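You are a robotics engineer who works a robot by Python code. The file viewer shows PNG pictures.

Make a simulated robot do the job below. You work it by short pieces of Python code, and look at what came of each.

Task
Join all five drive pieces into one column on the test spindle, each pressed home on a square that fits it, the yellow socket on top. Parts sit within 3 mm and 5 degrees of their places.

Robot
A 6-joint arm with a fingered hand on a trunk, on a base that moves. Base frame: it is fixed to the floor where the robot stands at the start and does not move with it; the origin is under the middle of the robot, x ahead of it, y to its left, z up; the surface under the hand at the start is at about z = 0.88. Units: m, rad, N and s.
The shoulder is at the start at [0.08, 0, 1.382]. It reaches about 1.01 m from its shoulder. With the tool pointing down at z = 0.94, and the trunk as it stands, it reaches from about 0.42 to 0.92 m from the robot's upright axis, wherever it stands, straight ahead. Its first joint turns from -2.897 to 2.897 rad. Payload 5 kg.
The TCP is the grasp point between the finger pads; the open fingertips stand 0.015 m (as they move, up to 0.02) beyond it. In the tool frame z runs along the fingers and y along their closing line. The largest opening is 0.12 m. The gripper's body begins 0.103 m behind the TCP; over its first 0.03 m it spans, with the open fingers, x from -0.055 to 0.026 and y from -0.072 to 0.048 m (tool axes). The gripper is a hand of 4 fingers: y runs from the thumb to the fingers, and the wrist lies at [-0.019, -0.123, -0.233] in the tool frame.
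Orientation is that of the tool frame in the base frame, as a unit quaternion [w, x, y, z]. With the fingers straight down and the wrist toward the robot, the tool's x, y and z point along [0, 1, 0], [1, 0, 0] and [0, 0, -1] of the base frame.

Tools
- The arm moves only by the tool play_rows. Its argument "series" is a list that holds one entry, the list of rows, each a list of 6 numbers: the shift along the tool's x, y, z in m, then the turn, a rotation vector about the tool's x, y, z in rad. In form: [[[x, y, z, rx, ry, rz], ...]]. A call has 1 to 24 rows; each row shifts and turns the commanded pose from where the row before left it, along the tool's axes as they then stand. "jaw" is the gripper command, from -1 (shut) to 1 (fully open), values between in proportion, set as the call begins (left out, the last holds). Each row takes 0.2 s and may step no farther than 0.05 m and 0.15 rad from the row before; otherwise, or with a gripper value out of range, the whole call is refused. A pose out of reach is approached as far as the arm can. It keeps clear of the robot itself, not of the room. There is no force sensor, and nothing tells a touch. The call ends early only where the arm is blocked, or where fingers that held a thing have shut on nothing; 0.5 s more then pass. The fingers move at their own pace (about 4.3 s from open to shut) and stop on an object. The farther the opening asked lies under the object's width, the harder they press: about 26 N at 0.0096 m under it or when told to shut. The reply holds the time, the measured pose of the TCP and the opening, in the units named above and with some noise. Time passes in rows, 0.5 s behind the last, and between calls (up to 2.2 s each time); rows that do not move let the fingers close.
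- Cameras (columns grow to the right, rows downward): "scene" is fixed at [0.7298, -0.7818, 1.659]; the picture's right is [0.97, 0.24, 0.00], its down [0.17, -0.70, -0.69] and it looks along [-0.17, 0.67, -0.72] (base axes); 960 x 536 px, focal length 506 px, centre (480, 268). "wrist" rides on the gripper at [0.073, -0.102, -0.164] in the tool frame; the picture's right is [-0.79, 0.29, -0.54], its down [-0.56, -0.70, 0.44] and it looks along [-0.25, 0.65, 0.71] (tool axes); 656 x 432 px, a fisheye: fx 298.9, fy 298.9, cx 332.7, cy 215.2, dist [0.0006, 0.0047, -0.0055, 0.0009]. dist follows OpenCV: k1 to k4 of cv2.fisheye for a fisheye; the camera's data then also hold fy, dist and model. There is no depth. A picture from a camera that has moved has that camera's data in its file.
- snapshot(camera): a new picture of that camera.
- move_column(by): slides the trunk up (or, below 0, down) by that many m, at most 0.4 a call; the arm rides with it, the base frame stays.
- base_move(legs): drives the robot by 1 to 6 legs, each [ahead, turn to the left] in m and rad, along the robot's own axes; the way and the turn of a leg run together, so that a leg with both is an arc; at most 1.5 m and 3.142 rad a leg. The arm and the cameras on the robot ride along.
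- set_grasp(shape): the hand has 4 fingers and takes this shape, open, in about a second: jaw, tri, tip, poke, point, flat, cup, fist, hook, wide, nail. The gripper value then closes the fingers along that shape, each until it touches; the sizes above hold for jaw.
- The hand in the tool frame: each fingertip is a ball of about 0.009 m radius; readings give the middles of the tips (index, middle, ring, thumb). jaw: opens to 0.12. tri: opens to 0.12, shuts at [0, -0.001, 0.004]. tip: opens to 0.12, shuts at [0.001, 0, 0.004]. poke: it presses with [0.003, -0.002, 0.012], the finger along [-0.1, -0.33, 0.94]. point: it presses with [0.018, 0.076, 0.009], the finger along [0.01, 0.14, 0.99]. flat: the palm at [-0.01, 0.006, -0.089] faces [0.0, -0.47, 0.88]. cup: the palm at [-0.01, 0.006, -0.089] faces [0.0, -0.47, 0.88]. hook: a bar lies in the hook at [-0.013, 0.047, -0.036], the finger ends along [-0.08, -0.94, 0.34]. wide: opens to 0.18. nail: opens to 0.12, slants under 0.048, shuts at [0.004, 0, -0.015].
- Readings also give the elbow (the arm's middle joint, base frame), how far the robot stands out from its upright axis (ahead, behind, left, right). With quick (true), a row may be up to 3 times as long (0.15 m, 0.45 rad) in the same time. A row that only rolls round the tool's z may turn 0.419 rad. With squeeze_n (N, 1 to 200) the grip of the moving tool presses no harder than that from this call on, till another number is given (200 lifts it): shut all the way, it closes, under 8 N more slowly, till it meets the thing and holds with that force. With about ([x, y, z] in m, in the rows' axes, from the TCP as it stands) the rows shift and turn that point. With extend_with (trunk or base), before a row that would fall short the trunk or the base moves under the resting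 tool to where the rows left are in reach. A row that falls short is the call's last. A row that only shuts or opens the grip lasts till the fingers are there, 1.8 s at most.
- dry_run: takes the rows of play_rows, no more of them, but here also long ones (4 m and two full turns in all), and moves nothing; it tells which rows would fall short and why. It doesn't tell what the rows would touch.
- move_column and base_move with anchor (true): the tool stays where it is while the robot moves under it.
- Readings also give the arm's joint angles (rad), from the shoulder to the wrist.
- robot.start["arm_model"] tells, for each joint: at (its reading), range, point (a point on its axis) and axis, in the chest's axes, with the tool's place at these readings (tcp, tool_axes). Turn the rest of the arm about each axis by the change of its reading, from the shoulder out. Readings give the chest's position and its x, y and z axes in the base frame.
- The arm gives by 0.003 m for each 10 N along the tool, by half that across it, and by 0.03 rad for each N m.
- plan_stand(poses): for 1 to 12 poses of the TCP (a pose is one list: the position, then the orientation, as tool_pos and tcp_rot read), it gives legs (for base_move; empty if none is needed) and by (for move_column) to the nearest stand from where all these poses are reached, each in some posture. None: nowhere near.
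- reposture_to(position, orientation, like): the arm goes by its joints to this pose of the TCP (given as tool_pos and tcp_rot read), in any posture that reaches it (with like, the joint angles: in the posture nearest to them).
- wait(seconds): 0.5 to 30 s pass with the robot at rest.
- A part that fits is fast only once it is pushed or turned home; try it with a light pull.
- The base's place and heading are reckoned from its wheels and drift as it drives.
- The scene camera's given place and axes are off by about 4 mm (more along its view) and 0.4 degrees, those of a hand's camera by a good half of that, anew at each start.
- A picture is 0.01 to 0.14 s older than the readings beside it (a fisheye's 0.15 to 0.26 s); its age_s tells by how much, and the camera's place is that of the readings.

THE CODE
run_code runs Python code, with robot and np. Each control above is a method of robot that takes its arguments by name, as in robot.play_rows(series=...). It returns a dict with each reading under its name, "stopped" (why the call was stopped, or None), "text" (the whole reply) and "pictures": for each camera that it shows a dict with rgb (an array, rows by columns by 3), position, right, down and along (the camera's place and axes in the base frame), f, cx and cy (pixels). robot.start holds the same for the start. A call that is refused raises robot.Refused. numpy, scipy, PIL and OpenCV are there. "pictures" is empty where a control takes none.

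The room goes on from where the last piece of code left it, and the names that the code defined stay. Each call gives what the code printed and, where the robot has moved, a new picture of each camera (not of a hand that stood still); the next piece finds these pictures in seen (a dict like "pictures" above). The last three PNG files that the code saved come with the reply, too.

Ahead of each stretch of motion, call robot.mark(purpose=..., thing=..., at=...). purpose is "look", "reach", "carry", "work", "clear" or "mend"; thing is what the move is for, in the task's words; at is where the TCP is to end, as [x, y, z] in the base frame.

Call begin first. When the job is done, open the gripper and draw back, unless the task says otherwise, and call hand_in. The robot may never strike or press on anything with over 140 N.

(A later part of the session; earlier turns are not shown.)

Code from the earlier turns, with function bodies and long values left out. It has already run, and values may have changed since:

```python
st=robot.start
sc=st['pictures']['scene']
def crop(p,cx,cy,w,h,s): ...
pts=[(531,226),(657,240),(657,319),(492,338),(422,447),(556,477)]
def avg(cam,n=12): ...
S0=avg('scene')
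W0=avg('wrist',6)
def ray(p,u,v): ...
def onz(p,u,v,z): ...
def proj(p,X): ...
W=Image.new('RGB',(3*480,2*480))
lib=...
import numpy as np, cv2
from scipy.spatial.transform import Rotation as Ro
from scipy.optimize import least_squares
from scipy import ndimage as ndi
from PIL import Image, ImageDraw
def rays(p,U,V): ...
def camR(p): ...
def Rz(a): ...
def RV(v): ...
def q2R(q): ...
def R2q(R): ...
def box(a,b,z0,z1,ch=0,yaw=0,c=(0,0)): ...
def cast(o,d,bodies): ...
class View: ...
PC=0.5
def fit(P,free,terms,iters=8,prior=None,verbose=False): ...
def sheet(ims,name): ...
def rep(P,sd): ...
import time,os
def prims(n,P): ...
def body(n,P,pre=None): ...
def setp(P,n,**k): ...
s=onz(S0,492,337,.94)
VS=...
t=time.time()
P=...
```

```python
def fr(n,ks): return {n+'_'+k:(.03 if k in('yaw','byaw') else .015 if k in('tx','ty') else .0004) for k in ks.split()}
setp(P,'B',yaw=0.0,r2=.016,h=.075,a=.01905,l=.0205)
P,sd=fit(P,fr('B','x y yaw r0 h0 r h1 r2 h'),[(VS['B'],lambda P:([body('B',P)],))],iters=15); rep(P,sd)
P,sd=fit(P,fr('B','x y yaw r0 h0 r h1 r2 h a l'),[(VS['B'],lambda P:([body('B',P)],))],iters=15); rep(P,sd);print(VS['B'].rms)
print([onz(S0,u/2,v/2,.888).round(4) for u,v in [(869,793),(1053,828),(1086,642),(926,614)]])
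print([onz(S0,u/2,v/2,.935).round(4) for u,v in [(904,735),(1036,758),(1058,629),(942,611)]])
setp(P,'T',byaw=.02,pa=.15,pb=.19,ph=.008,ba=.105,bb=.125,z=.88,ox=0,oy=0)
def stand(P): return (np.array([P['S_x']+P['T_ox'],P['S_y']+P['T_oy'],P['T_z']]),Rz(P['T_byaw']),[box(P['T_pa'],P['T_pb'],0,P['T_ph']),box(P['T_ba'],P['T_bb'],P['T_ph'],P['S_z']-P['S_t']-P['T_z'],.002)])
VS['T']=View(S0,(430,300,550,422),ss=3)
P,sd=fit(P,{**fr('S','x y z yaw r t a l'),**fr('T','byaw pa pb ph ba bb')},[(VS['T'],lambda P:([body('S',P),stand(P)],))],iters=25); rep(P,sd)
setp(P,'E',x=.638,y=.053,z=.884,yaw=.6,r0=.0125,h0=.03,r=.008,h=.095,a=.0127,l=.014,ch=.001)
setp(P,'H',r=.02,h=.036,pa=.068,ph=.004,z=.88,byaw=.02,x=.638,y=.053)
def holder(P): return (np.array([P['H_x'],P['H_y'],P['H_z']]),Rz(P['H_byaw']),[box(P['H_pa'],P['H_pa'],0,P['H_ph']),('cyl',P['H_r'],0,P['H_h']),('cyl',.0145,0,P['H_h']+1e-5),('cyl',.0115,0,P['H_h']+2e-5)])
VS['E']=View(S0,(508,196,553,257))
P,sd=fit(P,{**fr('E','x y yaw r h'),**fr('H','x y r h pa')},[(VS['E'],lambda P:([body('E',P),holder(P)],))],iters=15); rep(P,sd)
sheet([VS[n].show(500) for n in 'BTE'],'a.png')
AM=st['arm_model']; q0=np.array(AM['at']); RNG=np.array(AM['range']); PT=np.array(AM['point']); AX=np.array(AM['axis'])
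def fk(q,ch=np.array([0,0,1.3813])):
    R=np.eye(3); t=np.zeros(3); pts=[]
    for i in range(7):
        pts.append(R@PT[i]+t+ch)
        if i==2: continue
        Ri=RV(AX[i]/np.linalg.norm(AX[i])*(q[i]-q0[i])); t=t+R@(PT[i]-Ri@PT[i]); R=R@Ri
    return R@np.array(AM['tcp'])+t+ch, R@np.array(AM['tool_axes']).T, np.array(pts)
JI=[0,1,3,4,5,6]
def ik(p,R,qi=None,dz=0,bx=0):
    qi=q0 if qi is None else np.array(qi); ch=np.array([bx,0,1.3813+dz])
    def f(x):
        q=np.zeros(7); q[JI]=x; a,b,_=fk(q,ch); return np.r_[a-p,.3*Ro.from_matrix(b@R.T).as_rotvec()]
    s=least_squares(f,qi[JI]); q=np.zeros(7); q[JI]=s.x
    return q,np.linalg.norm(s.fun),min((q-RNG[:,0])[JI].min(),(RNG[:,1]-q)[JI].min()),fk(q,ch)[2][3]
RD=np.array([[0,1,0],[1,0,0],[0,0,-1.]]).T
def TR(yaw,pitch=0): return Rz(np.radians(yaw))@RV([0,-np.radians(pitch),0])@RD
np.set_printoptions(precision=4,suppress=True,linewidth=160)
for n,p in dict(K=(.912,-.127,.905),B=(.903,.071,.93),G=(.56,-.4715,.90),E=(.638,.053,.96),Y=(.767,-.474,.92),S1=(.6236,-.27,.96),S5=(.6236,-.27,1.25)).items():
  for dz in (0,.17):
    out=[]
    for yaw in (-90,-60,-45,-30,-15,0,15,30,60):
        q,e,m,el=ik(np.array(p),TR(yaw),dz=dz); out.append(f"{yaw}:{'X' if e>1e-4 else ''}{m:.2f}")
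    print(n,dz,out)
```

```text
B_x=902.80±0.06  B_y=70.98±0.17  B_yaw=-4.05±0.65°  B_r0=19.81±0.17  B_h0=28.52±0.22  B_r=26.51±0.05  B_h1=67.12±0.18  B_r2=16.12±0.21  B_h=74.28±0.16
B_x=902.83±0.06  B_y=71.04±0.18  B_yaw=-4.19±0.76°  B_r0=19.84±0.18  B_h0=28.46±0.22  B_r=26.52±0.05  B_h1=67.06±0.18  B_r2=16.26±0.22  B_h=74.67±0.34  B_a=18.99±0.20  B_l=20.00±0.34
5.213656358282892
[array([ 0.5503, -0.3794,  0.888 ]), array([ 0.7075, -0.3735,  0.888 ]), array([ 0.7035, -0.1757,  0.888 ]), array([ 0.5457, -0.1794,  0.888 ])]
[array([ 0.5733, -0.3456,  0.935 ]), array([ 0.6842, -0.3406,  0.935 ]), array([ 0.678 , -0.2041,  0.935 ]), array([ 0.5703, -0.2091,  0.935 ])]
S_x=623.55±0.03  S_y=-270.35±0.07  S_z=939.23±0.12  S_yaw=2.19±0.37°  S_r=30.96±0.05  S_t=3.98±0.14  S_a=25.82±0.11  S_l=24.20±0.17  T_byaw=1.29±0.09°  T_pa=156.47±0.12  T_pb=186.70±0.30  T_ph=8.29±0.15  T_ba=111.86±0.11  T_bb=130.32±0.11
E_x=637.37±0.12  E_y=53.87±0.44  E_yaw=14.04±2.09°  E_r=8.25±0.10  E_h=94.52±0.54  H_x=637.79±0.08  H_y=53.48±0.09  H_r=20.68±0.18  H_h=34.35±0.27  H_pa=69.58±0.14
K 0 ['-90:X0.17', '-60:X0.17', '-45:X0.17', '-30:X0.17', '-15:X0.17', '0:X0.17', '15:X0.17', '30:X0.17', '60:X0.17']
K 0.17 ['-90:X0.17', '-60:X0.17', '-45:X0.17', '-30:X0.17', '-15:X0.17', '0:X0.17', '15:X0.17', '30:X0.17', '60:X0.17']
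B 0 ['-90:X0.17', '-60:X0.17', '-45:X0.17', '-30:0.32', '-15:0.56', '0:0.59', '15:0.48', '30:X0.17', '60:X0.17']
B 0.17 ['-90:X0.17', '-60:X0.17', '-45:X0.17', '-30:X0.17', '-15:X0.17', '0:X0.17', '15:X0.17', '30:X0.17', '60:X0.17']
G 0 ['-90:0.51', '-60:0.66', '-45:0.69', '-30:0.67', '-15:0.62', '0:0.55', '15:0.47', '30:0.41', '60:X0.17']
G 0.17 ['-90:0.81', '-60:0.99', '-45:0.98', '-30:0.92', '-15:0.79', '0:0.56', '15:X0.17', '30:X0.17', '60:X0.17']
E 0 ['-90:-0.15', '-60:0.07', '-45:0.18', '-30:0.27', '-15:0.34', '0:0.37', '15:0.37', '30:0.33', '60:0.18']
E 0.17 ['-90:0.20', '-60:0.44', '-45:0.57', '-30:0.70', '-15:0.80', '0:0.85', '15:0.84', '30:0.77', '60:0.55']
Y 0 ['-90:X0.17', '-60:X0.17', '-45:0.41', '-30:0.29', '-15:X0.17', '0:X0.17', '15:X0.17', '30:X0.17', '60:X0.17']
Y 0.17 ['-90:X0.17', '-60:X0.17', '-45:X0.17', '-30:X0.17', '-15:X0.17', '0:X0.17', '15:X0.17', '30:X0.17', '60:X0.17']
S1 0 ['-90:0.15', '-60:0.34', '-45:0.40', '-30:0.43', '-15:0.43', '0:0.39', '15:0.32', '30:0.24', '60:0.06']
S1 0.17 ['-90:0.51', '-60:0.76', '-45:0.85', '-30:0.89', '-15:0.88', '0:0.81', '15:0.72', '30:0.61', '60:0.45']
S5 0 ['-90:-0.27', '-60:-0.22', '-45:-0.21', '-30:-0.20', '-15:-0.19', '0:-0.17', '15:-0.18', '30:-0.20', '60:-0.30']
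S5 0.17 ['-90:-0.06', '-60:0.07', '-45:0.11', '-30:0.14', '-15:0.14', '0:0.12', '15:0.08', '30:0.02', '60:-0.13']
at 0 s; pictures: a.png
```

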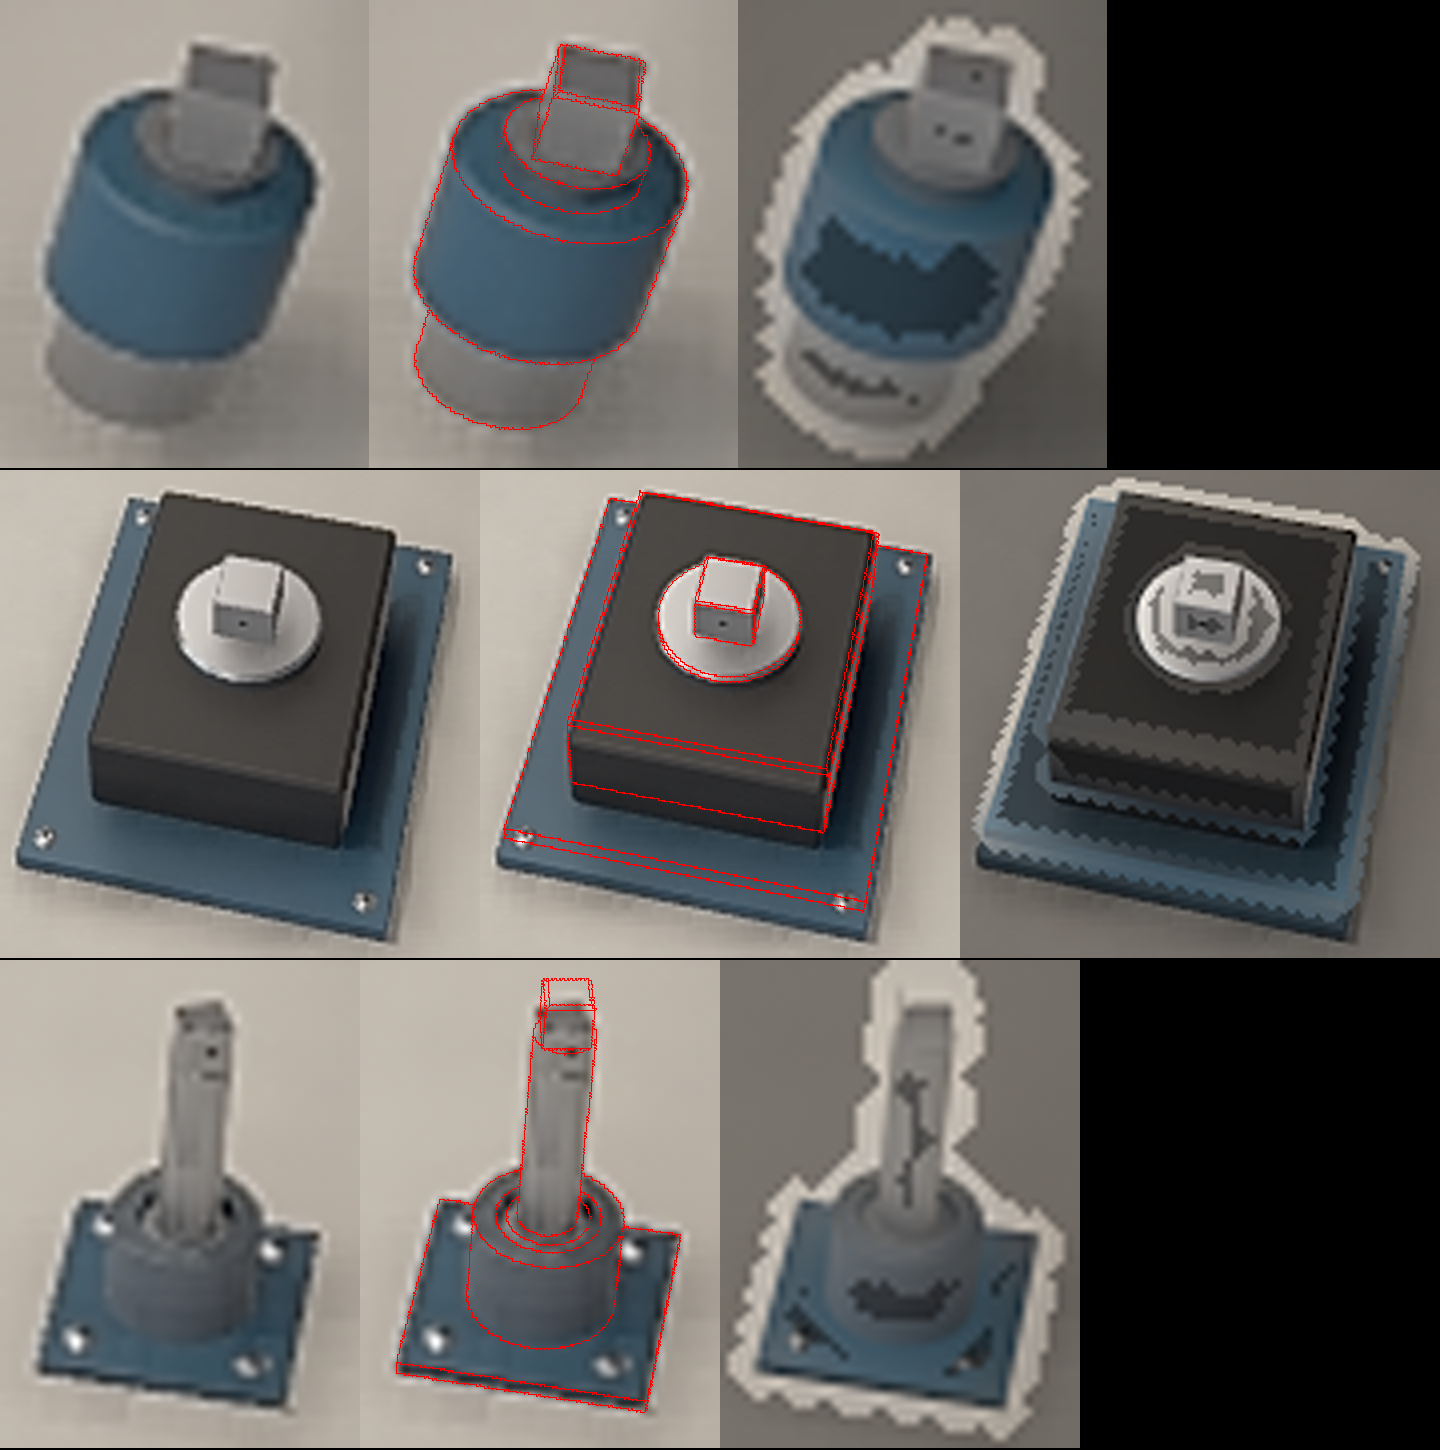

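```python
s=onz(S0,*proj(S0,[P['S_x'],P['S_y'],P['S_z']]),.948); setp(P,'S',x=s[0],y=s[1],z=s[2],t=.008,r=.0305); setp(P,'T',pa=.157,pb=.198,ba=.11,bb=.138,byaw=.025)
P,sd=fit(P,{**fr('S','x y z yaw r t a l'),**fr('T','byaw pa pb ph ba bb ox')},[(VS['T'],lambda P:([body('S',P),stand(P)],))],iters=25); rep(P,sd)
setp(P,'E',h=.085,yaw=.55)
P,sd=fit(P,{**fr('E','x y yaw r h'),**fr('H','x y r h pa')},[(VS['E'],lambda P:([body('E',P),holder(P)],))],iters=15); rep(P,sd)
sheet([VS[n].show(500) for n in 'TE'],'a.png')
for n,p in dict(K=(.912,-.127,.90),Kup=(.912,-.127,1.0),B=(.903,.071,.93),G=(.56,-.4715,.90),E=(.638,.053,.94),Y=(.767,-.474,.92),S1=(.6236,-.27,.97),S2=(.6236,-.27,1.08),S5=(.6236,-.27,1.25)).items():
  for dz in (-.1,-.05,0):
    out=[]
    for yaw in (-75,-60,-45,-30,-15,0,15,30,45):
        q,e,m,el=ik(np.array(p),TR(yaw),dz=dz); out.append(f"{yaw}:{'X' if e>1e-4 else ''}{m:.2f}")
    print(n,dz,out,ik(np.array(p),TR(-15),dz=dz)[3])
def rows_to(p0,R0,p1,R1,n):
    rv=Ro.from_matrix(R0.T@R1).as_rotvec(); out=[]; R=R0
    for i in range(n):
        out.append(list(R.T@(np.array(p1)-p0)/n)+list(rv/n)); R=R@RV(rv/n)
    return out
p0=np.array(st['tool_pos']);R0=q2R(st['tcp_rot'])
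for yaw in (0,-20,-40):
    r=robot.dry_run(series=[rows_to(p0,R0,[.9,-.127,1.0],TR(yaw),4)+rows_to(np.array([.9,-.127,1.0]),TR(yaw),[.912,-.127,.9],TR(yaw),2)]); print(r['text'])
print(robot.plan_stand(poses=[[.912,-.127,.9]+R2q(TR(-40)),[.903,.071,.93]+R2q(TR(0)),[.6236,-.27,1.08]+R2q(TR(0))])['text'])
```

```text
S_x=624.81±0.04  S_y=-276.99±0.05  S_z=949.12±0.10  S_yaw=1.87±0.36°  S_r=30.13±0.05  S_t=8.31±0.13  S_a=25.76±0.11  S_l=23.43±0.18  T_byaw=1.33±0.06°  T_pa=159.92±0.09  T_pb=201.91±0.10  T_ph=7.78±0.11  T_ba=108.56±0.10  T_bb=137.00±0.13  T_ox=0.61±0.06
E_x=637.49±0.09  E_y=53.53±0.38  E_yaw=25.12±1.53°  E_r=8.32±0.10  E_h=86.33±0.36  H_x=637.80±0.07  H_y=53.47±0.09  H_r=20.89±0.20  H_h=33.98±0.27  H_pa=69.59±0.13
K -0.1 ['-75:X0.17', '-60:X0.17', '-45:0.35', '-30:0.58', '-15:0.62', '0:0.53', '15:X0.17', '30:X0.17', '45:X0.17'] [ 0.4507 -0.0597  1.1195]
K -0.05 ['-75:X0.17', '-60:X0.17', '-45:X0.17', '-30:0.37', '-15:0.44', '0:0.23', '15:X0.17', '30:X0.17', '45:X0.17'] [ 0.453  -0.0601  1.175 ]
K 0 ['-75:X0.17', '-60:X0.17', '-45:X0.17', '-30:X0.17', '-15:X0.17', '0:X0.17', '15:X0.17', '30:X0.17', '45:X0.17'] [ 0.461  -0.0613  1.2464]
Kup -0.1 ['-75:X0.17', '-60:X0.17', '-45:0.59', '-30:0.68', '-15:0.71', '0:0.70', '15:0.49', '30:X0.17', '45:X0.17'] [ 0.4613 -0.0614  1.147 ]
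Kup -0.05 ['-75:X0.17', '-60:X0.17', '-45:0.52', '-30:0.68', '-15:0.71', '0:0.64', '15:0.40', '30:X0.17', '45:X0.17'] [ 0.4546 -0.0603  1.1791]
Kup 0 ['-75:X0.17', '-60:X0.17', '-45:0.35', '-30:0.58', '-15:0.62', '0:0.53', '15:X0.17', '30:X0.17', '45:X0.17'] [ 0.4507 -0.0597  1.2195]
B -0.1 ['-75:X0.17', '-60:X0.17', '-45:0.40', '-30:0.69', '-15:0.75', '0:0.78', '15:0.76', '30:0.58', '45:X0.17'] [0.4449 0.0438 1.1024]
B -0.05 ['-75:X0.17', '-60:X0.17', '-45:X0.17', '-30:0.58', '-15:0.71', '0:0.73', '15:0.66', '30:0.42', '45:X0.17'] [0.4402 0.0432 1.1428]
B 0 ['-75:X0.17', '-60:X0.17', '-45:X0.17', '-30:0.32', '-15:0.56', '0:0.59', '15:0.48', '30:X0.17', '45:X0.17'] [0.441  0.0433 1.1945]
G -0.1 ['-75:0.37', '-60:0.42', '-45:0.44', '-30:0.43', '-15:0.40', '0:0.34', '15:0.27', '30:0.20', '45:0.15'] [ 0.2488 -0.2173  0.9788]
G -0.05 ['-75:0.48', '-60:0.54', '-45:0.56', '-30:0.55', '-15:0.51', '0:0.44', '15:0.37', '30:0.30', '45:0.25'] [ 0.2391 -0.2048  1.0151]
G 0 ['-75:0.60', '-60:0.66', '-45:0.69', '-30:0.67', '-15:0.62', '0:0.55', '15:0.47', '30:0.41', '45:0.40'] [ 0.2317 -0.1953  1.0556]
E -0.1 ['-75:-0.18', '-60:-0.08', '-45:0.01', '-30:0.08', '-15:0.13', '0:0.16', '15:0.16', '30:0.13', '45:0.09'] [0.2801 0.0304 0.9261]
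E -0.05 ['-75:-0.09', '-60:0.01', '-45:0.11', '-30:0.20', '-15:0.26', '0:0.29', '15:0.29', '30:0.25', '45:0.19'] [0.2494 0.0257 0.9602]
E 0 ['-75:-0.01', '-60:0.11', '-45:0.22', '-30:0.32', '-15:0.39', '0:0.43', '15:0.42', '30:0.38', '45:0.31'] [0.223  0.0217 0.999 ]
Y -0.1 ['-75:0.48', '-60:0.68', '-45:0.74', '-30:0.70', '-15:0.53', '0:X0.17', '15:X0.17', '30:X0.17', '45:X0.17'] [ 0.3785 -0.2443  1.1455]
Y -0.05 ['-75:X0.17', '-60:0.55', '-45:0.62', '-30:0.57', '-15:0.31', '0:X0.17', '15:X0.17', '30:X0.17', '45:X0.17'] [ 0.382  -0.2472  1.2092]
Y 0 ['-75:X0.17', '-60:X0.17', '-45:0.41', '-30:0.29', '-15:X0.17', '0:X0.17', '15:X0.17', '30:X0.17', '45:X0.17'] [ 0.3819 -0.2465  1.2574]
S1 -0.1 ['-75:0.03', '-60:0.09', '-45:0.14', '-30:0.16', '-15:0.16', '0:0.14', '15:0.10', '30:0.04', '45:-0.03'] [ 0.2949 -0.1316  0.9593]
S1 -0.05 ['-75:0.13', '-60:0.20', '-45:0.26', '-30:0.28', '-15:0.28', '0:0.25', '15:0.20', '30:0.13', '45:0.04'] [ 0.2716 -0.1173  0.9897]
S1 0 ['-75:0.23', '-60:0.32', '-45:0.38', '-30:0.41', '-15:0.40', '0:0.36', '15:0.30', '30:0.22', '45:0.13'] [ 0.2507 -0.1045  1.0248]
S2 -0.1 ['-75:-0.15', '-60:-0.12', '-45:-0.09', '-30:-0.08', '-15:-0.07', '0:-0.07', '15:-0.09', '30:-0.12', '45:-0.17'] [ 0.3485 -0.1644  1.0204]
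S2 -0.05 ['-75:-0.07', '-60:-0.03', '-45:0.01', '-30:0.02', '-15:0.03', '0:0.02', '15:-0.01', '30:-0.05', '45:-0.12'] [ 0.3244 -0.1496  1.0396]
S2 0 ['-75:0.01', '-60:0.07', '-45:0.11', '-30:0.14', '-15:0.14', '0:0.12', '15:0.08', '30:0.02', '45:-0.05'] [ 0.2998 -0.1346  1.0639]
S5 -0.1 ['-75:-0.32', '-60:-0.32', '-45:-0.33', '-30:-0.32', '-15:-0.30', '0:-0.28', '15:-0.26', '30:-0.27', '45:-0.29'] [ 0.4122 -0.2033  1.1567]
S5 -0.05 ['-75:-0.29', '-60:-0.28', '-45:-0.28', '-30:-0.27', '-15:-0.25', '0:-0.23', '15:-0.23', '30:-0.24', '45:-0.27'] [ 0.3977 -0.1944  1.1625]
S5 0 ['-75:-0.24', '-60:-0.22', '-45:-0.21', '-30:-0.20', '-15:-0.19', '0:-0.17', '15:-0.18', '30:-0.20', '45:-0.24'] [ 0.3793 -0.1832  1.1714]
would fall short: row 6 (row 6: the arm is stretched; short by 0.031 m and 0.0 rad; the last pose is in reach with the trunk moved by -0.05 m; with extend_with the robot looks for a place from which the rows are in reach)
fingertips at the last pose, as now bent (base frame): [[0.98, -0.118, 0.895], [0.981, -0.14, 0.894], [0.981, -0.162, 0.899], [0.843, -0.126, 0.897]]
would fall short: row 6 (row 6: the arm is stretched; short by 0.015 m and 0.0 rad; the last pose is in reach with the trunk moved by -0.05 m; with extend_with the robot looks for a place from which the rows are in reach)
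fingertips at the last pose, as now bent (base frame): [[0.978, -0.141, 0.895], [0.972, -0.162, 0.894], [0.964, -0.183, 0.899], [0.847, -0.102, 0.897]]
would fall short: row 6 (row 6: the arm is stretched; short by 0.041 m and 0.0 rad; the last pose is in reach with the trunk moved by -0.1 m; with extend_with the robot looks for a place from which the rows are in reach)
fingertips at the last pose, as now bent (base frame): [[0.969, -0.163, 0.895], [0.956, -0.181, 0.894], [0.941, -0.198, 0.899], [0.859, -0.081, 0.897]]
legs: [[0.0, -0.321], [0.2372, 0.0], [0.0, 0.321]]
by: 0.1
at 0 s; pictures: scene, wrist, a.png
```

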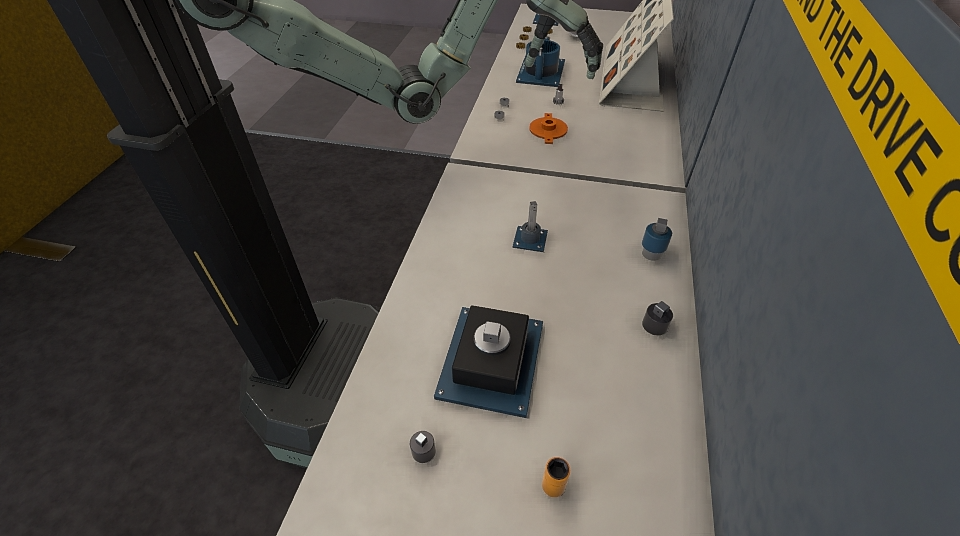

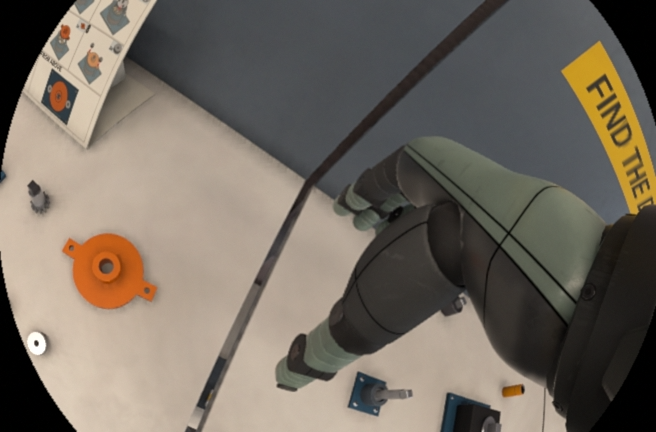

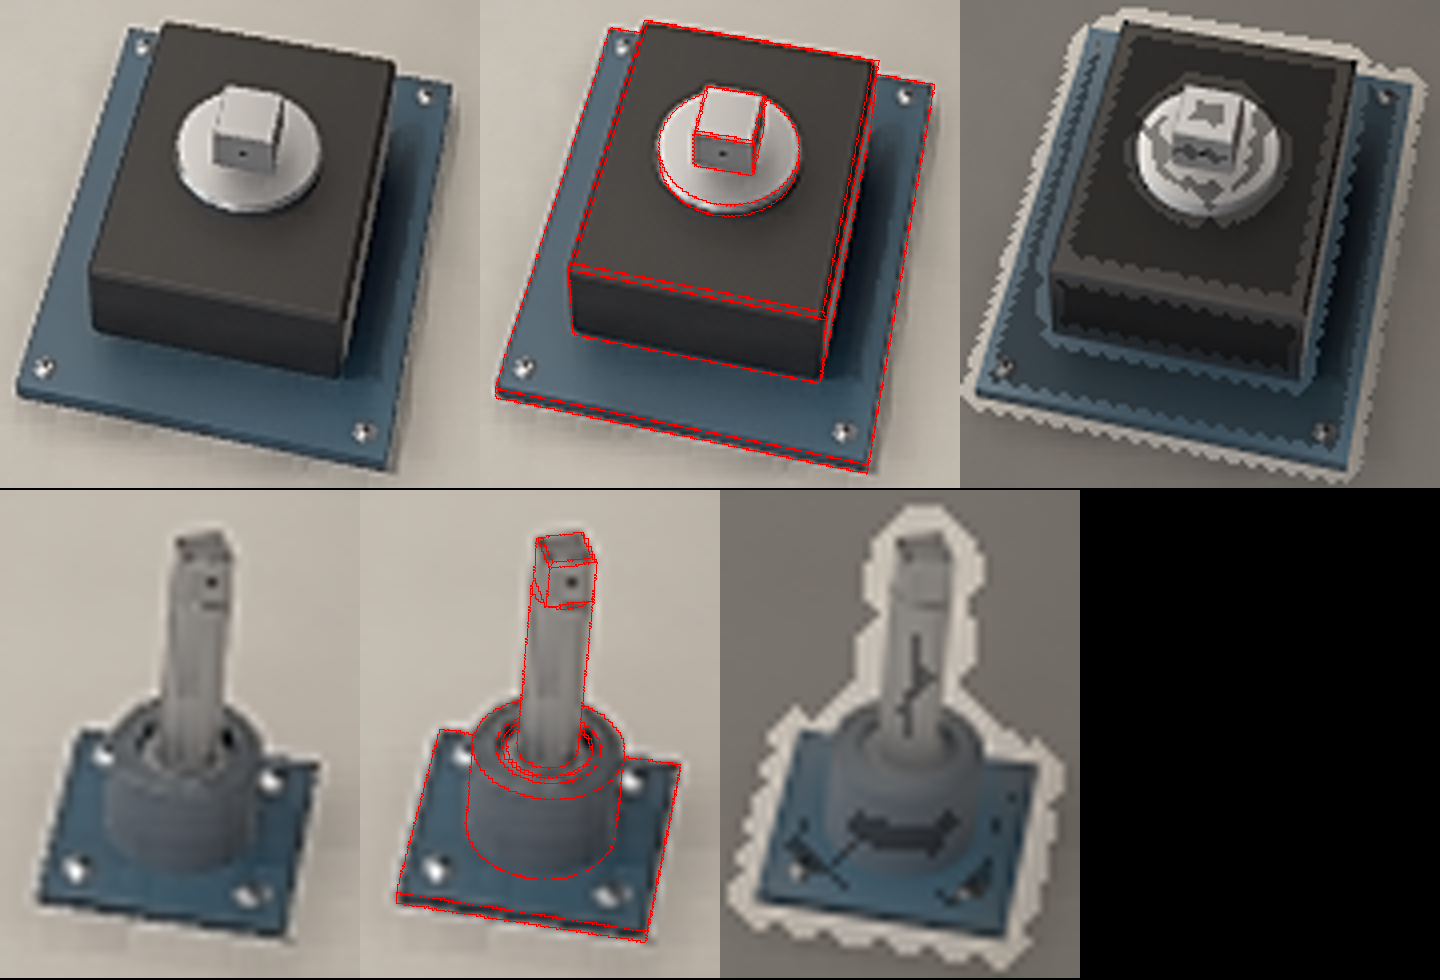

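```python
for i in range(5):
    t=time.time(); r=robot.snapshot(camera='wrist'); p=r['pictures']['wrist']
    print(time.time()-t,[k for k in r] if i==0 else '', r.get('tool_pos'),r.get('tcp_rot'),p['position'],p['along'],p['rgb'].mean(), r.get('time'))
print(r['text'])
Rt=q2R(st['tcp_rot']); print(Rt.T@(p['position']-st['tool_pos']), Rt.T@camR(p))
a=robot.snapshot(camera='wrist')['pictures']['wrist']['rgb'].astype(float)
print((a-p['rgb']).std())
print([m for m in dir(robot) if not m.startswith('_')])
```

```text
0.8712477684020996 ['stopped', 'text', 'taken', 'pictures'] None None [0.5349 0.3972 1.3254] [ 0.6525 -0.2524 -0.7145] 98.11065708747365 None
0.45429086685180664  None None [0.5349 0.3972 1.3254] [ 0.6525 -0.2524 -0.7145] 102.00691621499548 None
0.369739294052124  None None [0.5349 0.3972 1.3254] [ 0.6525 -0.2524 -0.7145] 96.63253843909966 None
0.3477749824523926  None None [0.5349 0.3972 1.3254] [ 0.6525 -0.2524 -0.7145] 95.25196077047576 None
0.3435389995574951  None None [0.5349 0.3972 1.3254] [ 0.6525 -0.2524 -0.7145] 102.37923206489009 None
taken
[ 0.0732 -0.1025 -0.1658] [[-0.791  -0.5582 -0.2504]
 [ 0.2881 -0.7009  0.6525]
 [-0.5397  0.444   0.7152]]
5.8495633838407946
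['Refused', 'start']
at 0 s; pictures: none, as the robot has not moved
```

```python
from scipy.interpolate import CubicSpline, PchipInterpolator
from scipy.spatial.transform import Slerp
CMD=dict(p=np.array([.637,.3236,1.160]),R=RD.copy()); LOG=[]
def yawof(R): return np.degrees(np.arctan2(R[1,1],R[0,1]))
def status(r,full=False):
    global last
    last=r; LOG.append((dict(CMD),{k:v for k,v in r.items() if k!='pictures'}))
    p=np.array(r['tool_pos']); R=q2R(r['tcp_rot'])
    print('t',r['time'],'stop',r['stopped'],'pos',p,'err mm',((p-CMD['p'])*1e3).round(1),'rot err deg',np.degrees(Ro.from_matrix(R@CMD['R'].T).as_rotvec()).round(2),'gap',r['finger_gap'],'chest',r['chest position'])
    if full: print(r['text'])
def mkpath(wps,v=.17,w=.5,rad=.03,nmin=2):
    """wps: list of (p,R); corners rounded; eased speed"""
    ps=[CMD['p']]+[np.array(a,float) for a,b in wps]; Rs=[CMD['R']]
    for a,b in wps: Rs.append(Rs[-1] if b is None else b)
    L=[max(np.linalg.norm(ps[i+1]-ps[i]),Ro.from_matrix(Rs[i].T@Rs[i+1]).magnitude()*v/w,1e-6) for i in range(len(wps))]
    S=np.r_[0,np.cumsum(L)]; sl=Slerp(S,Ro.from_matrix(np.array(Rs))); ps=np.array(ps)
    lin=lambda s:np.array([np.interp(s,S,ps[:,k]) for k in range(3)])
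    n=nmin
    while True:
        wt=np.minimum(1,np.minimum((np.arange(n)+.7)/2.5,(n-np.arange(n)-.3)/3))
        if S[-1]*wt.max()/wt.sum()<=v*.2+1e-9 or n>=24: break
        n+=1
    out=[]
    for s in np.minimum(np.cumsum(wt)/wt.sum()*S[-1],S[-1]):
        p=lin(s)
        for i in range(1,len(S)-1):
            r=min(rad,L[i-1]/2,L[i]/2)
            if abs(s-S[i])<r:
                u=(s-S[i]+r)/2/r; p=(1-u)**2*lin(S[i]-r)+2*u*(1-u)*ps[i]+u*u*lin(S[i]+r)
        out.append((p,sl(s).as_matrix()))
    return out
def torows(poses):
    p,R=CMD['p'],CMD['R']; rows=[]
    for a,b in poses:
        rows.append([float(x) for x in np.r_[R.T@(a-p),Ro.from_matrix(R.T@b).as_rotvec()]]); p,R=a,b
    return rows
def play(poses,check=True,full=False,**k):
    rows=torows(poses)
    if check:
        d=robot.dry_run(series=[rows])
        if 'would fall short' in d['text']: print(d['text']); raise Exception('short')
    r=robot.play_rows(series=[rows],**k); CMD['p']=np.array(poses[-1][0]); CMD['R']=poses[-1][1]; status(r,full)
    if r['stopped']: print(r['text']); raise Exception('stopped')
    return r
def go(wps,v=.17,w=.5,rad=.03,nmin=2,**k): return play(mkpath(wps,v,w,rad,nmin),**k)
def J(gap): return float(gap/.06-1)
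def trunk(by,anchor=False):
    r=robot.move_column(by=by,**({'anchor':True} if anchor else {}))
    if not anchor: CMD['p']=CMD['p']+[0,0,by]
    status(r); return r
SH={}
def shot(name,n=5):
    SH[name]=dict(w=avg('wrist',n),s=avg('scene',2),cmd=dict(CMD),r={k:v for k,v in last.items() if k!='pictures'})
    w=SH[name]['w']; print('cam in cmd tool',CMD['R'].T@(w['position']-CMD['p']),'in meas tool',q2R(last['tcp_rot']).T@(w['position']-last['tool_pos']))
    return SH[name]
SH['0']=dict(w=W0,s=S0,cmd=dict(CMD),r=st)
pre=np.array([.900,-.120,.985])
robot.mark(purpose='reach',thing='black drive piece',at=[.912,-.125,.908])
status(robot.set_grasp(shape='tri'))
trunk(-.055)
go([(pre+[-.04,.05,.04],TR(-25)),(pre,None)],jaw=J(.07),full=True)
shot('Kpre');
```

```text
t 0.9 stop None pos [0.6373 0.3235 1.1598] err mm [ 0.3 -0.1 -0.2] rot err deg [-0.16  0.    0.  ] gap 0.1186 chest [-0.0004, -0.0001, 1.3813]
t 2.2 stop None pos [0.637  0.3248 1.1054] err mm [0.  1.2 0.4] rot err deg [-0.16  0.    0.  ] gap 0.1186 chest [0.0006, 0.0001, 1.3279]
t 6.4 stop None pos [ 0.8991 -0.1207  0.9851] err mm [-0.9 -0.7  0.1] rot err deg [ 0.13  0.22 -0.16] gap 0.0698 chest [0.0009, 0.0, 1.3279]
time: 6.4
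tool_pos: [0.8991, -0.1207, 0.9851]
tcp_rot: [-0.002, 0.844, 0.536, -0.001]
finger_gap: 0.0698
shape: tri
fingertips: [[0.0097, 0.0428, 0.0051], [-0.0123, 0.0443, 0.005], [-0.0326, -0.0074, -0.0642], [0.0003, -0.0447, 0.0049]]
joint angles: [0.122, 1.035, 0.0, 0.843, -0.195, -1.264, 0.316]
elbow: [0.4485, -0.0485, 1.1522]
joints allow a turn about the tool's z of: [0.524, -0.873]
trunk travel left (down, up): [-0.606, 0.234]
robot x, y, heading: [-0.0046, -0.0013, 0.002]
stands out: [0.975, 0.296, 0.338, 0.338]
chest position: [0.0009, 0.0, 1.3279]
chest axes: [[1.0, 0.0, -0.0002], [0.0, 1.0, 0.0], [0.0002, 0.0, 1.0]]
cam in cmd tool [ 0.0734 -0.1028 -0.1656] in meas tool [ 0.0742 -0.1032 -0.165 ]
at 6 s; pictures: scene, wrist
```

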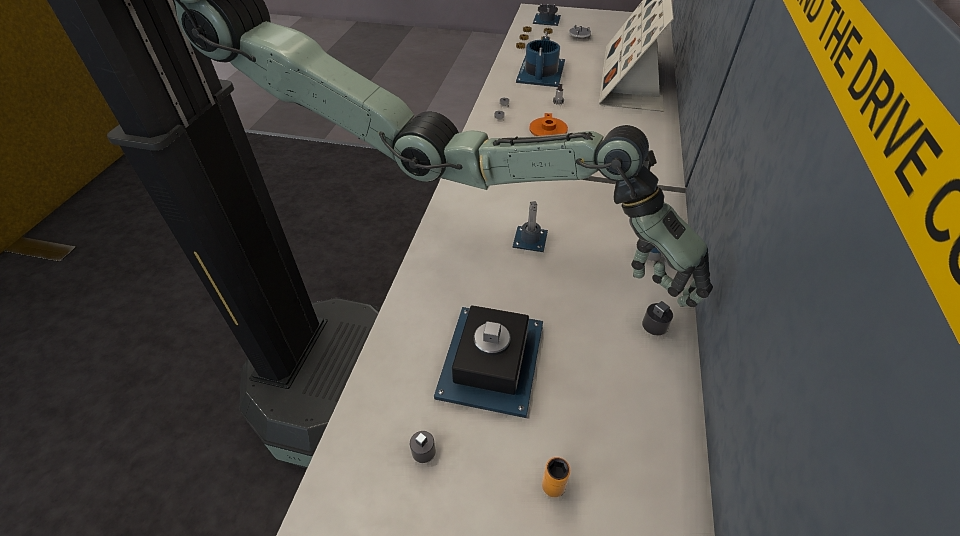

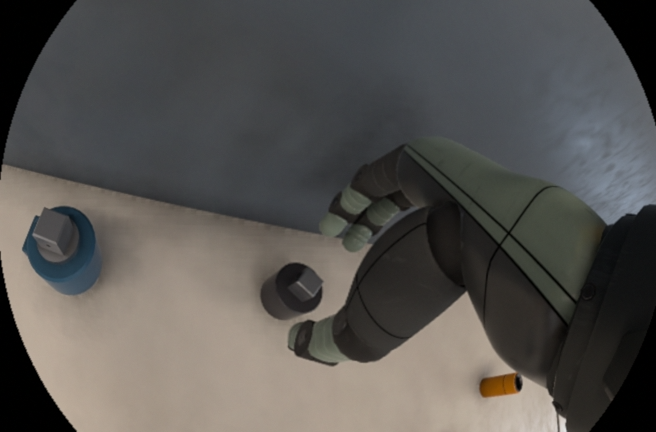

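```python
def campose(P,p,tag):
    o=np.array(p['position'],float); R=camR(p); g=lambda pre,ks:np.array([P.get(pre+'_'+k,0) for k in ks])
    T3=('x','y','z');R3=('rx','ry','rz')
    if tag=='s': return o+R@g('cs',T3), R@RV(g('cs',R3))
    return o+R@(g('cw',T3)+g('n'+tag,T3)), R@RV(g('cw',R3)+g('n'+tag,R3))
def bbox(P,p,tag,bodies,m=7):
    o,R=campose(P,p,tag); q=dict(p,position=o,right=R[:,0],down=R[:,1],along=R[:,2]); X=[]
    th=np.linspace(0,6.283,24)
    for pos,Rb,prs in bodies:
        for pr in prs:
            if pr[0]=='cyl':
                for z in pr[2:4]: X+=list(pos+np.c_[pr[1]*np.cos(th),pr[1]*np.sin(th),th*0+z]@Rb.T)
            else:
                N,D=pr[1:3]
                for i,j in((0,1),(1,2),(2,3),(3,0)):
                    for k in(4,5): X.append(pos+Rb@np.linalg.solve(N[[i,j,k]],D[[i,j,k]]))
    uv=proj(q,np.array(X)); return (*(uv.min(0)-m),*(uv.max(0)+m+1))
def pmask(p,polys):
    m=np.ones(p['rgb'].shape[:2],np.uint8)
    for pl in polys: cv2.fillPoly(m,[np.array(pl,np.int32)],0)
    return m>0
def term(p,tag,bf,keys,polys=(),m=7,ss=None,mask=None,P_=None):
    P_=P_ or P; bb=bbox(P_,p,tag,bf(P_),m); ar=(bb[2]-bb[0])*(bb[3]-bb[1])
    mk=pmask(p,polys)
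    if mask is not None: mk&=mask
    v=View(p,bb,ss=ss or (5 if ar<3500 else 3),mask=mk)
    return (v,lambda P:(bf(P),*campose(P,p,tag)),[k+'_' for k in keys]+(['cs_'] if tag=='s' else ['cw_','n'+tag+'_']))
def camfree(pre): return {pre+'_'+k:(.0004 if len(k)==1 else .0006) for k in('x','y','z','rx','ry','rz')}
PRI={}
def addcam(pre,st_,sr):
    for k in('x','y','z','rx','ry','rz'): P.setdefault(pre+'_'+k,0.); PRI[pre+'_'+k]=(0,st_ if len(k)==1 else np.radians(sr))
addcam('cs',.004,.35); PRI['cs_z']=(0,.007); addcam('cw',.002,.2)
P['tb_z']=.88; PRI['tb_z']=(.88,.004)
setp(P,'B',dw=.028,dr=.030,d0=.035,d1=.062)
_prims=prims
def prims(n,P):
    pr=_prims(n,P)
    if n=='B': pr.append(box(P['B_dw'],.02,P['B_d0'],P['B_d1'],0,0,(0,P['B_dr']-.01)))
    return pr
def tb(n): return lambda P:[body(n,{**P,n+'_z':P['tb_z']})]
def zoom(p,bb,name=None,s=6,gam=.65,grid=10):
    x0,y0,x1,y1=[int(v) for v in bb]; im=(255*(np.clip(np.asarray(p.get('f32',p['rgb']),float),0,255)/255)**gam).astype(np.uint8)
    I=Image.fromarray(im).crop((x0,y0,x1,y1)).resize(((x1-x0)*s,(y1-y0)*s),Image.BICUBIC); d=ImageDraw.Draw(I)
    for x in range(-(-x0//grid)*grid,x1,grid):
        d.text(((x-x0)*s,0),str(x),fill=(255,0,0))
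        for y in range(-(-y0//grid)*grid,y1,grid): d.ellipse([(x-x0)*s-1,(y-y0)*s-1,(x-x0)*s+1,(y-y0)*s+1],fill=(255,0,0))
    for y in range(-(-y0//grid)*grid,y1,grid): d.text((0,(y-y0)*s),str(y),fill=(255,0,0))
    if name: I.save(name)
    return np.array(I)
w=SH['Kpre']['w']
TM={}
for n in 'KBY': TM['s'+n]=term(S0,'s',tb(n),[n,'tb'],m=5)
TM['KpreK']=term(w,'Kpre',tb('K'),['K','tb'],[[(283,325),(300,317),(345,308),(345,370),(283,370)]],m=12)
TM['KpreB']=term(w,'Kpre',tb('B'),['B','tb'],m=12)
TM['KpreY']=term(w,'Kpre',tb('Y'),['Y','tb'],[[(480,335),(495,358),(520,376),(560,398),(560,335)]],m=10)
for k in TM: TM[k][0].res(*TM[k][1](P),setup=True)
sheet([TM[k][0].show(450) for k in('KpreK','KpreB','KpreY')],'a.png')
```

```text
at 6 s; pictures: a.png
```

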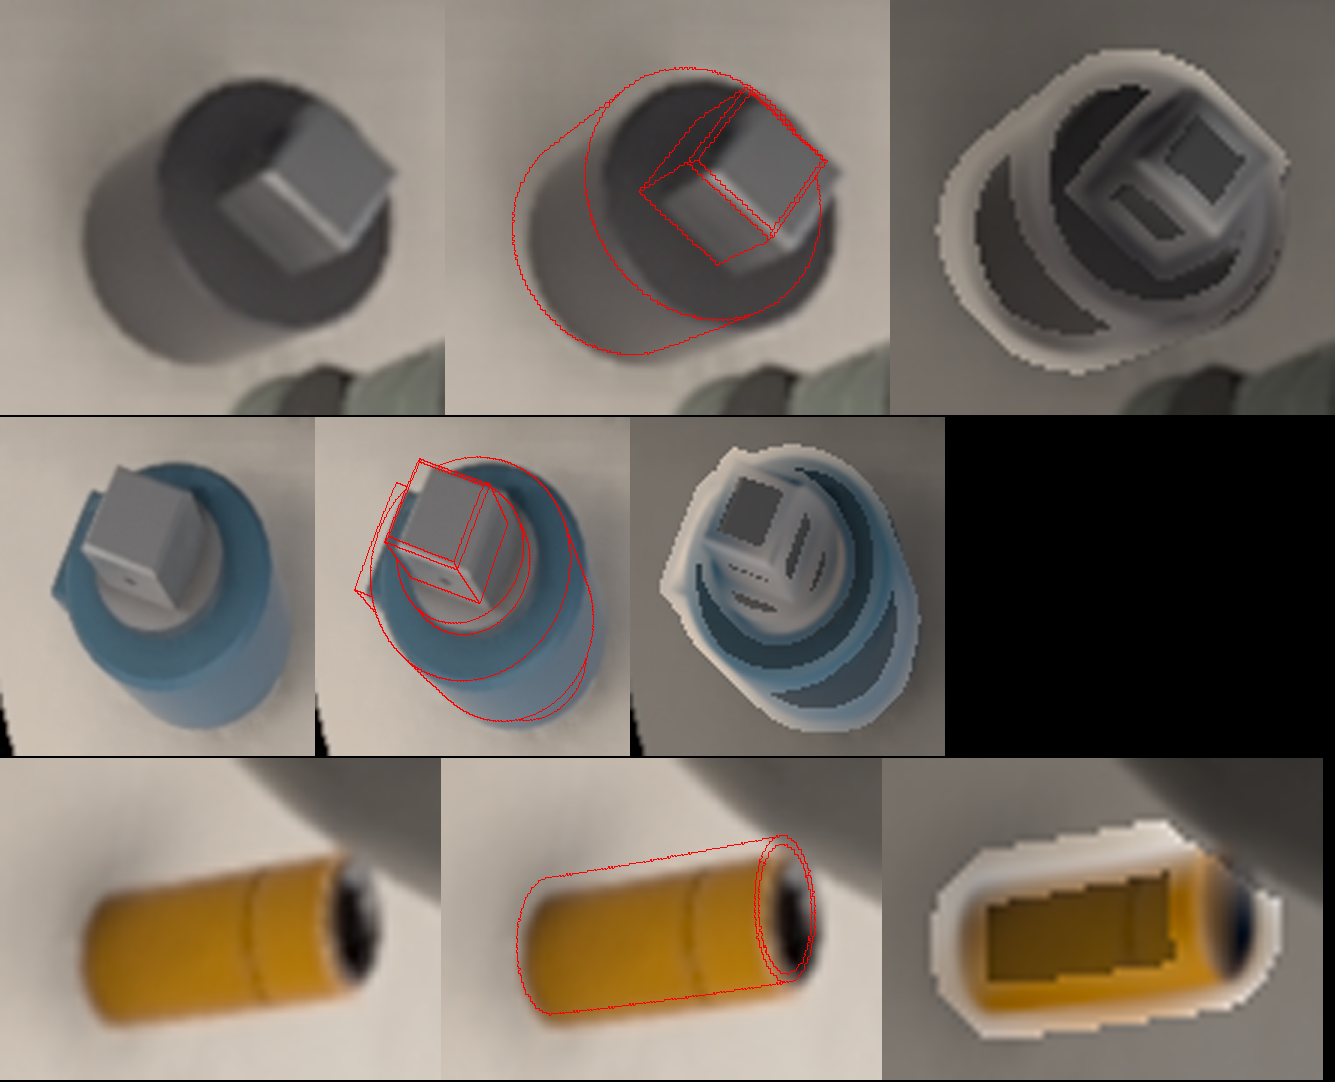

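```python
def Sb(P): return [body('S',P),stand({**P,'T_z':P['tb_z']})]
def Eb(P): return [body('E',{**P,'E_z':P['tb_z']+.004}),holder({**P,'H_z':P['tb_z']})]
P['T_ox']=0
TM['sS']=term(S0,'s',Sb,['S','T','tb'],m=5); TM['sE']=term(S0,'s',Eb,['E','H','tb'],m=5)
TM['0E']=term(W0,'0',Eb,['E','H','tb'],m=8); TM['0Y']=term(W0,'0',tb('Y'),['Y','tb'],[[(480,335),(495,358),(520,376),(560,398),(560,335)]],m=8)
TM['0S']=term(W0,'0',Sb,['S','T','tb'],[[(495,375),(530,375),(530,402),(495,402)]],m=8)
addcam('n0',.0004,.08); addcam('nKpre',.0004,.08)
P['nKpre_ry']=-.009;P['nKpre_rx']=.006
t=time.time()
P,sd=fit(P,camfree('nKpre'),[TM[k] for k in('KpreK','KpreB','KpreY')],iters=10); rep(P,sd)
P['n0_ry']=-.005;P['n0_rx']=.005
P,sd=fit(P,{k:.0006 for k in('n0_rx','n0_ry','n0_rz')},[TM[k] for k in('0E','0Y','0S')],iters=10); rep(P,sd)
for sg in(.6,.8,1.0,1.2):
    for k in('KpreK','KpreB','KpreY'): TM[k][0].sig=sg; print(sg,k,np.sqrt((TM[k][0].res(*TM[k][1](P))**2).mean()),end=' ')
    print()
for sg in(0,.25,.5,.8,1.1):
    for k in('sK','sB','sS'): TM[k][0].sig=sg; print(sg,k,np.sqrt((TM[k][0].res(*TM[k][1](P))**2).mean()),end=' ')
    print()
for k in TM: TM[k][0].sig=None
print(time.time()-t)
sheet([TM[k][0].show(400) for k in('KpreK','KpreB','KpreY','0E','0Y','0S')],'a.png')
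```

```text
nKpre_x=-3.23±0.04  nKpre_y=-1.15±0.03  nKpre_z=-1.22±0.03  nKpre_rx=0.31±0.01°  nKpre_ry=-0.04±0.01°  nKpre_rz=-0.13±0.01°
n0_rx=0.49±0.00°  n0_ry=-0.25±0.01°  n0_rz=-0.09±0.01°
0.6 KpreK 3.2909952931910276 0.6 KpreB 3.4054475140986677 0.6 KpreY 6.744592827253944 
0.8 KpreK 2.928360300128431 0.8 KpreB 3.481463477077989 0.8 KpreY 5.8083149828566425 
1.0 KpreK 3.26938023163157 1.0 KpreB 3.8329148288852513 1.0 KpreY 5.61300396169986 
1.2 KpreK 3.9201377486879734 1.2 KpreB 4.304852541519542 1.2 KpreY 5.917221270640876 
0 sK 5.08219001305272 0 sB 4.654078326156102 0 sS 11.636053961376506 
0.25 sK 4.603337786110676 0.25 sB 4.258046064204909 0.25 sS 11.725976819878282 
0.5 sK 4.461090427986443 0.5 sB 4.103537665703469 0.5 sS 11.917815175400698 
0.8 sK 4.58532528132979 0.8 sB 4.144256538883057 0.8 sS 12.24865761633677 
1.1 sK 4.882574192502342 1.1 sB 4.334709807523391 1.1 sS 12.655615239391576 
13.566502332687378
at 6 s; pictures: a.png
```

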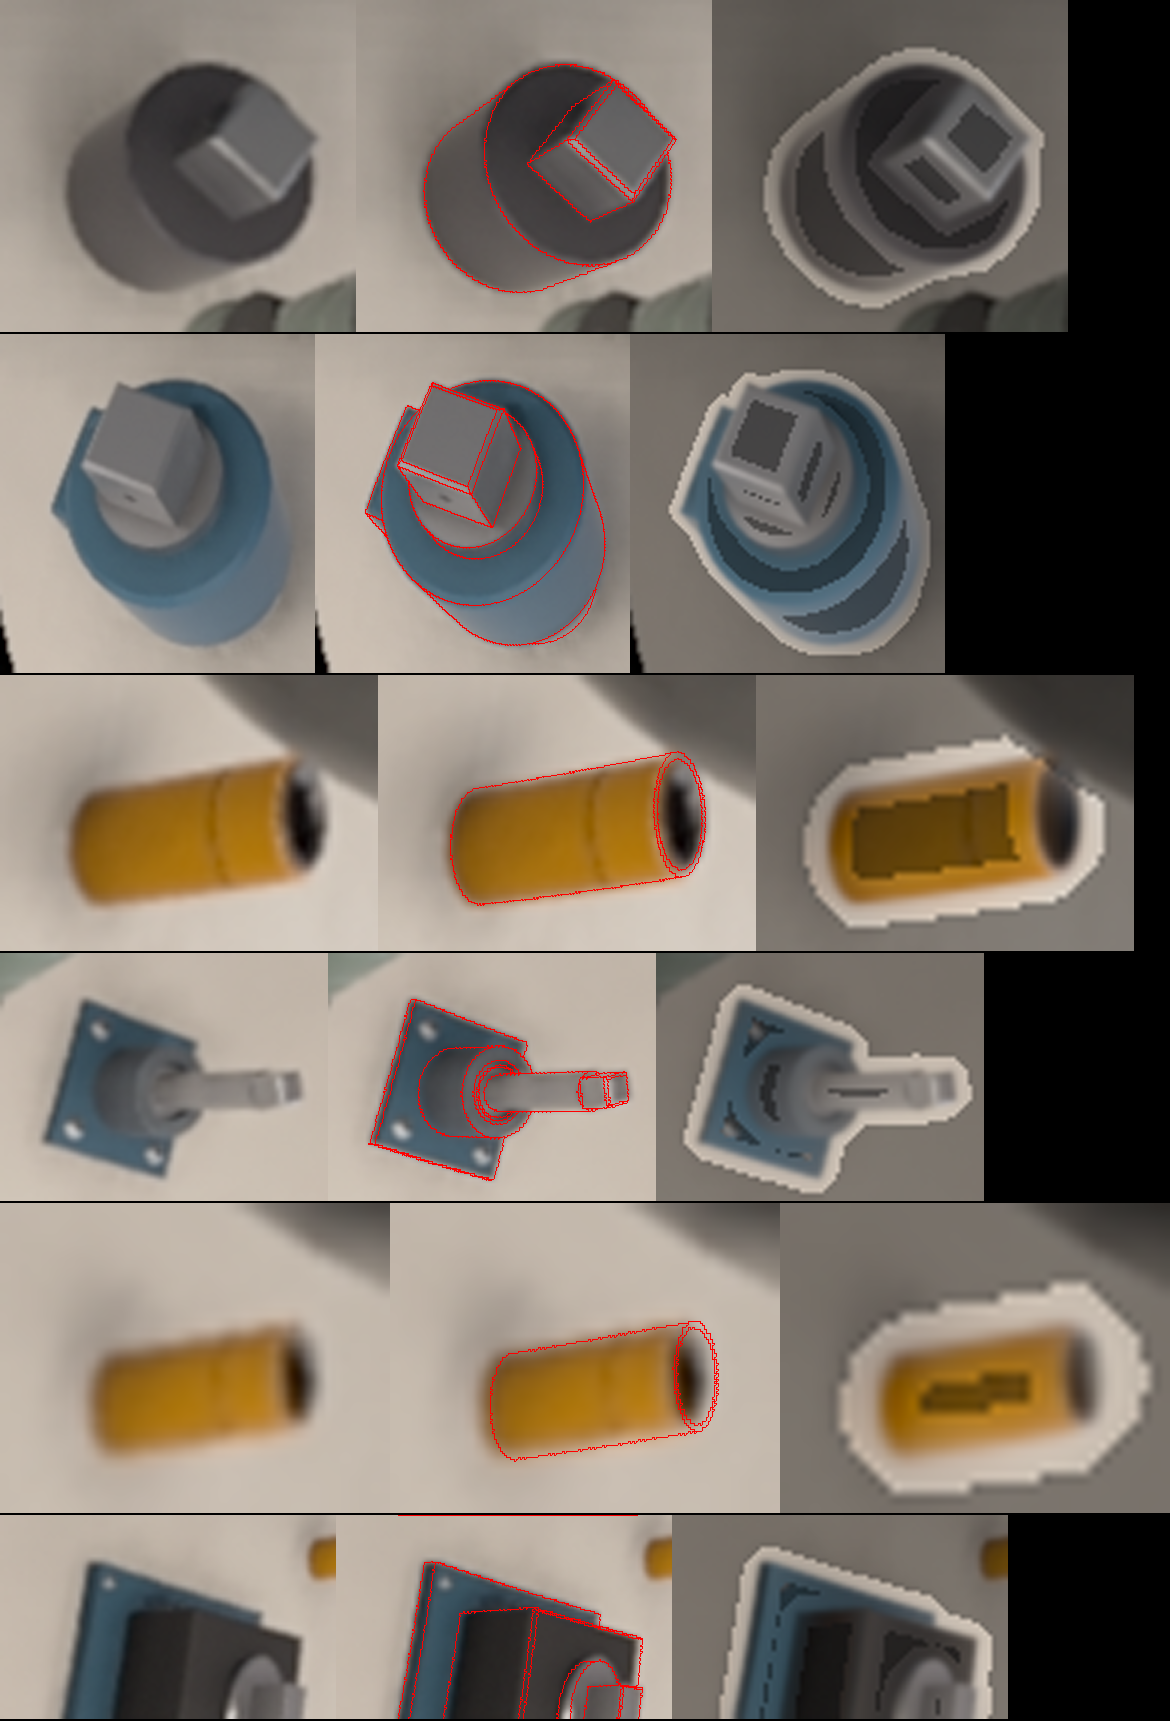

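```python
t=time.time()
FREE={**camfree('cs'),**camfree('cw'),**camfree('n0'),**camfree('nKpre'),'tb_z':.0004,**fr('K','x y yaw r h a l'),**fr('B','x y yaw r h0 h1 h a l dr dw d1'),**fr('Y','x y r h'),**fr('S','x y z yaw'),**fr('T','byaw pa pb ba bb'),**fr('E','x y yaw h'),**fr('H','x y pa byaw')}
P,sd=fit(P,FREE,list(TM.values()),iters=8,prior=PRI,verbose=True); rep(P,sd); print(time.time()-t)
o,R=campose(P,S0,'s'); Sq=dict(S0,position=o,right=R[:,0],down=R[:,1],along=R[:,2])
print('wall',onz(Sq,686,193,P['tb_z']),onz(Sq,714,535,P['tb_z']))
def cq(p,tag):
    o,R=campose(P,p,tag); return dict(p,position=o,right=R[:,0],down=R[:,1],along=R[:,2])
def tipsview(name):
    s=SH[name]; r=s['r']; out=[]
    X=s['cmd']['p']+np.array(r['fingertips'])@s['cmd']['R'].T
    for p,tag,k in((s['s'],'s',7),(s['w'],name,4)):
        q=cq(p,tag); uv=proj(q,X); lo=(uv.min(0)-25).astype(int); hi=(uv.max(0)+25).astype(int)
        im=zoom(p,(*lo,*hi),s=k,grid=50).copy()
        for u,x in zip(uv,X): cv2.circle(im,tuple(int(v) for v in (u+PC-lo)*k),int(.009/np.linalg.norm(x-q['position'])*p['f']*k),(255,0,0),1)
        out.append(im)
    return out
sheet(tipsview('Kpre'),'a.png')
```

```text
0 4140.400756383505 3590.47307007317 1
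1 4042.9985226389963 3938.3059466083473 1
2 4044.663395016566 4044.663395016566 0
cs_x=0.06±0.07  cs_y=-0.07±0.06  cs_z=0.12±0.07  cs_rx=-0.00±0.00°  cs_ry=-0.00±0.00°  cs_rz=0.01±0.00°  cw_x=-1.89±0.29  cw_y=-0.84±0.29  cw_z=-0.85±0.29  cw_rx=0.37±0.05°  cw_ry=-0.11±0.05°  cw_rz=-0.10±0.05°  n0_x=1.12±0.29  n0_y=0.21±0.29  n0_z=0.17±0.29  n0_rx=0.12±0.06°  n0_ry=-0.07±0.05°  n0_rz=0.03±0.05°  nKpre_x=-1.20±0.29  nKpre_y=-0.24±0.29  nKpre_z=-0.21±0.29  nKpre_rx=-0.06±0.05°  nKpre_ry=0.05±0.05°  nKpre_rz=-0.05±0.05°  tb_z=879.91±0.06  K_x=912.39±0.06  K_y=-126.98±0.06  K_yaw=-37.80±0.18°  K_r=23.67±0.02  K_h=38.28±0.09  K_a=19.39±0.05  K_l=20.77±0.07  B_x=902.63±0.06  B_y=70.50±0.07  B_yaw=-4.55±0.10°  B_r=26.91±0.03  B_h0=29.39±0.16  B_h1=67.20±0.10  B_h=75.12±0.16  B_a=19.30±0.04  B_l=19.83±0.14  B_dr=30.28±0.08  B_dw=27.37±0.09  B_d1=62.09±0.15  Y_x=766.69±0.08  Y_y=-473.86±0.10  Y_r=16.99±0.06  Y_h=62.49±0.13  S_x=625.08±0.06  S_y=-276.94±0.05  S_z=949.18±0.07  S_yaw=2.00±0.33°  T_byaw=1.33±0.05°  T_pa=159.63±0.07  T_pb=201.69±0.09  T_ba=108.31±0.11  T_bb=136.60±0.15  E_x=637.64±0.07  E_y=53.00±0.12  E_yaw=25.67±0.90°  E_h=86.94±0.12  H_x=637.76±0.07  H_y=53.41±0.08  H_pa=69.26±0.08  H_byaw=1.40±0.10°
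31.147312879562378
wall [0.9842 0.311  0.8799] [ 0.9981 -0.488   0.8799]
at 6 s; pictures: a.png
```

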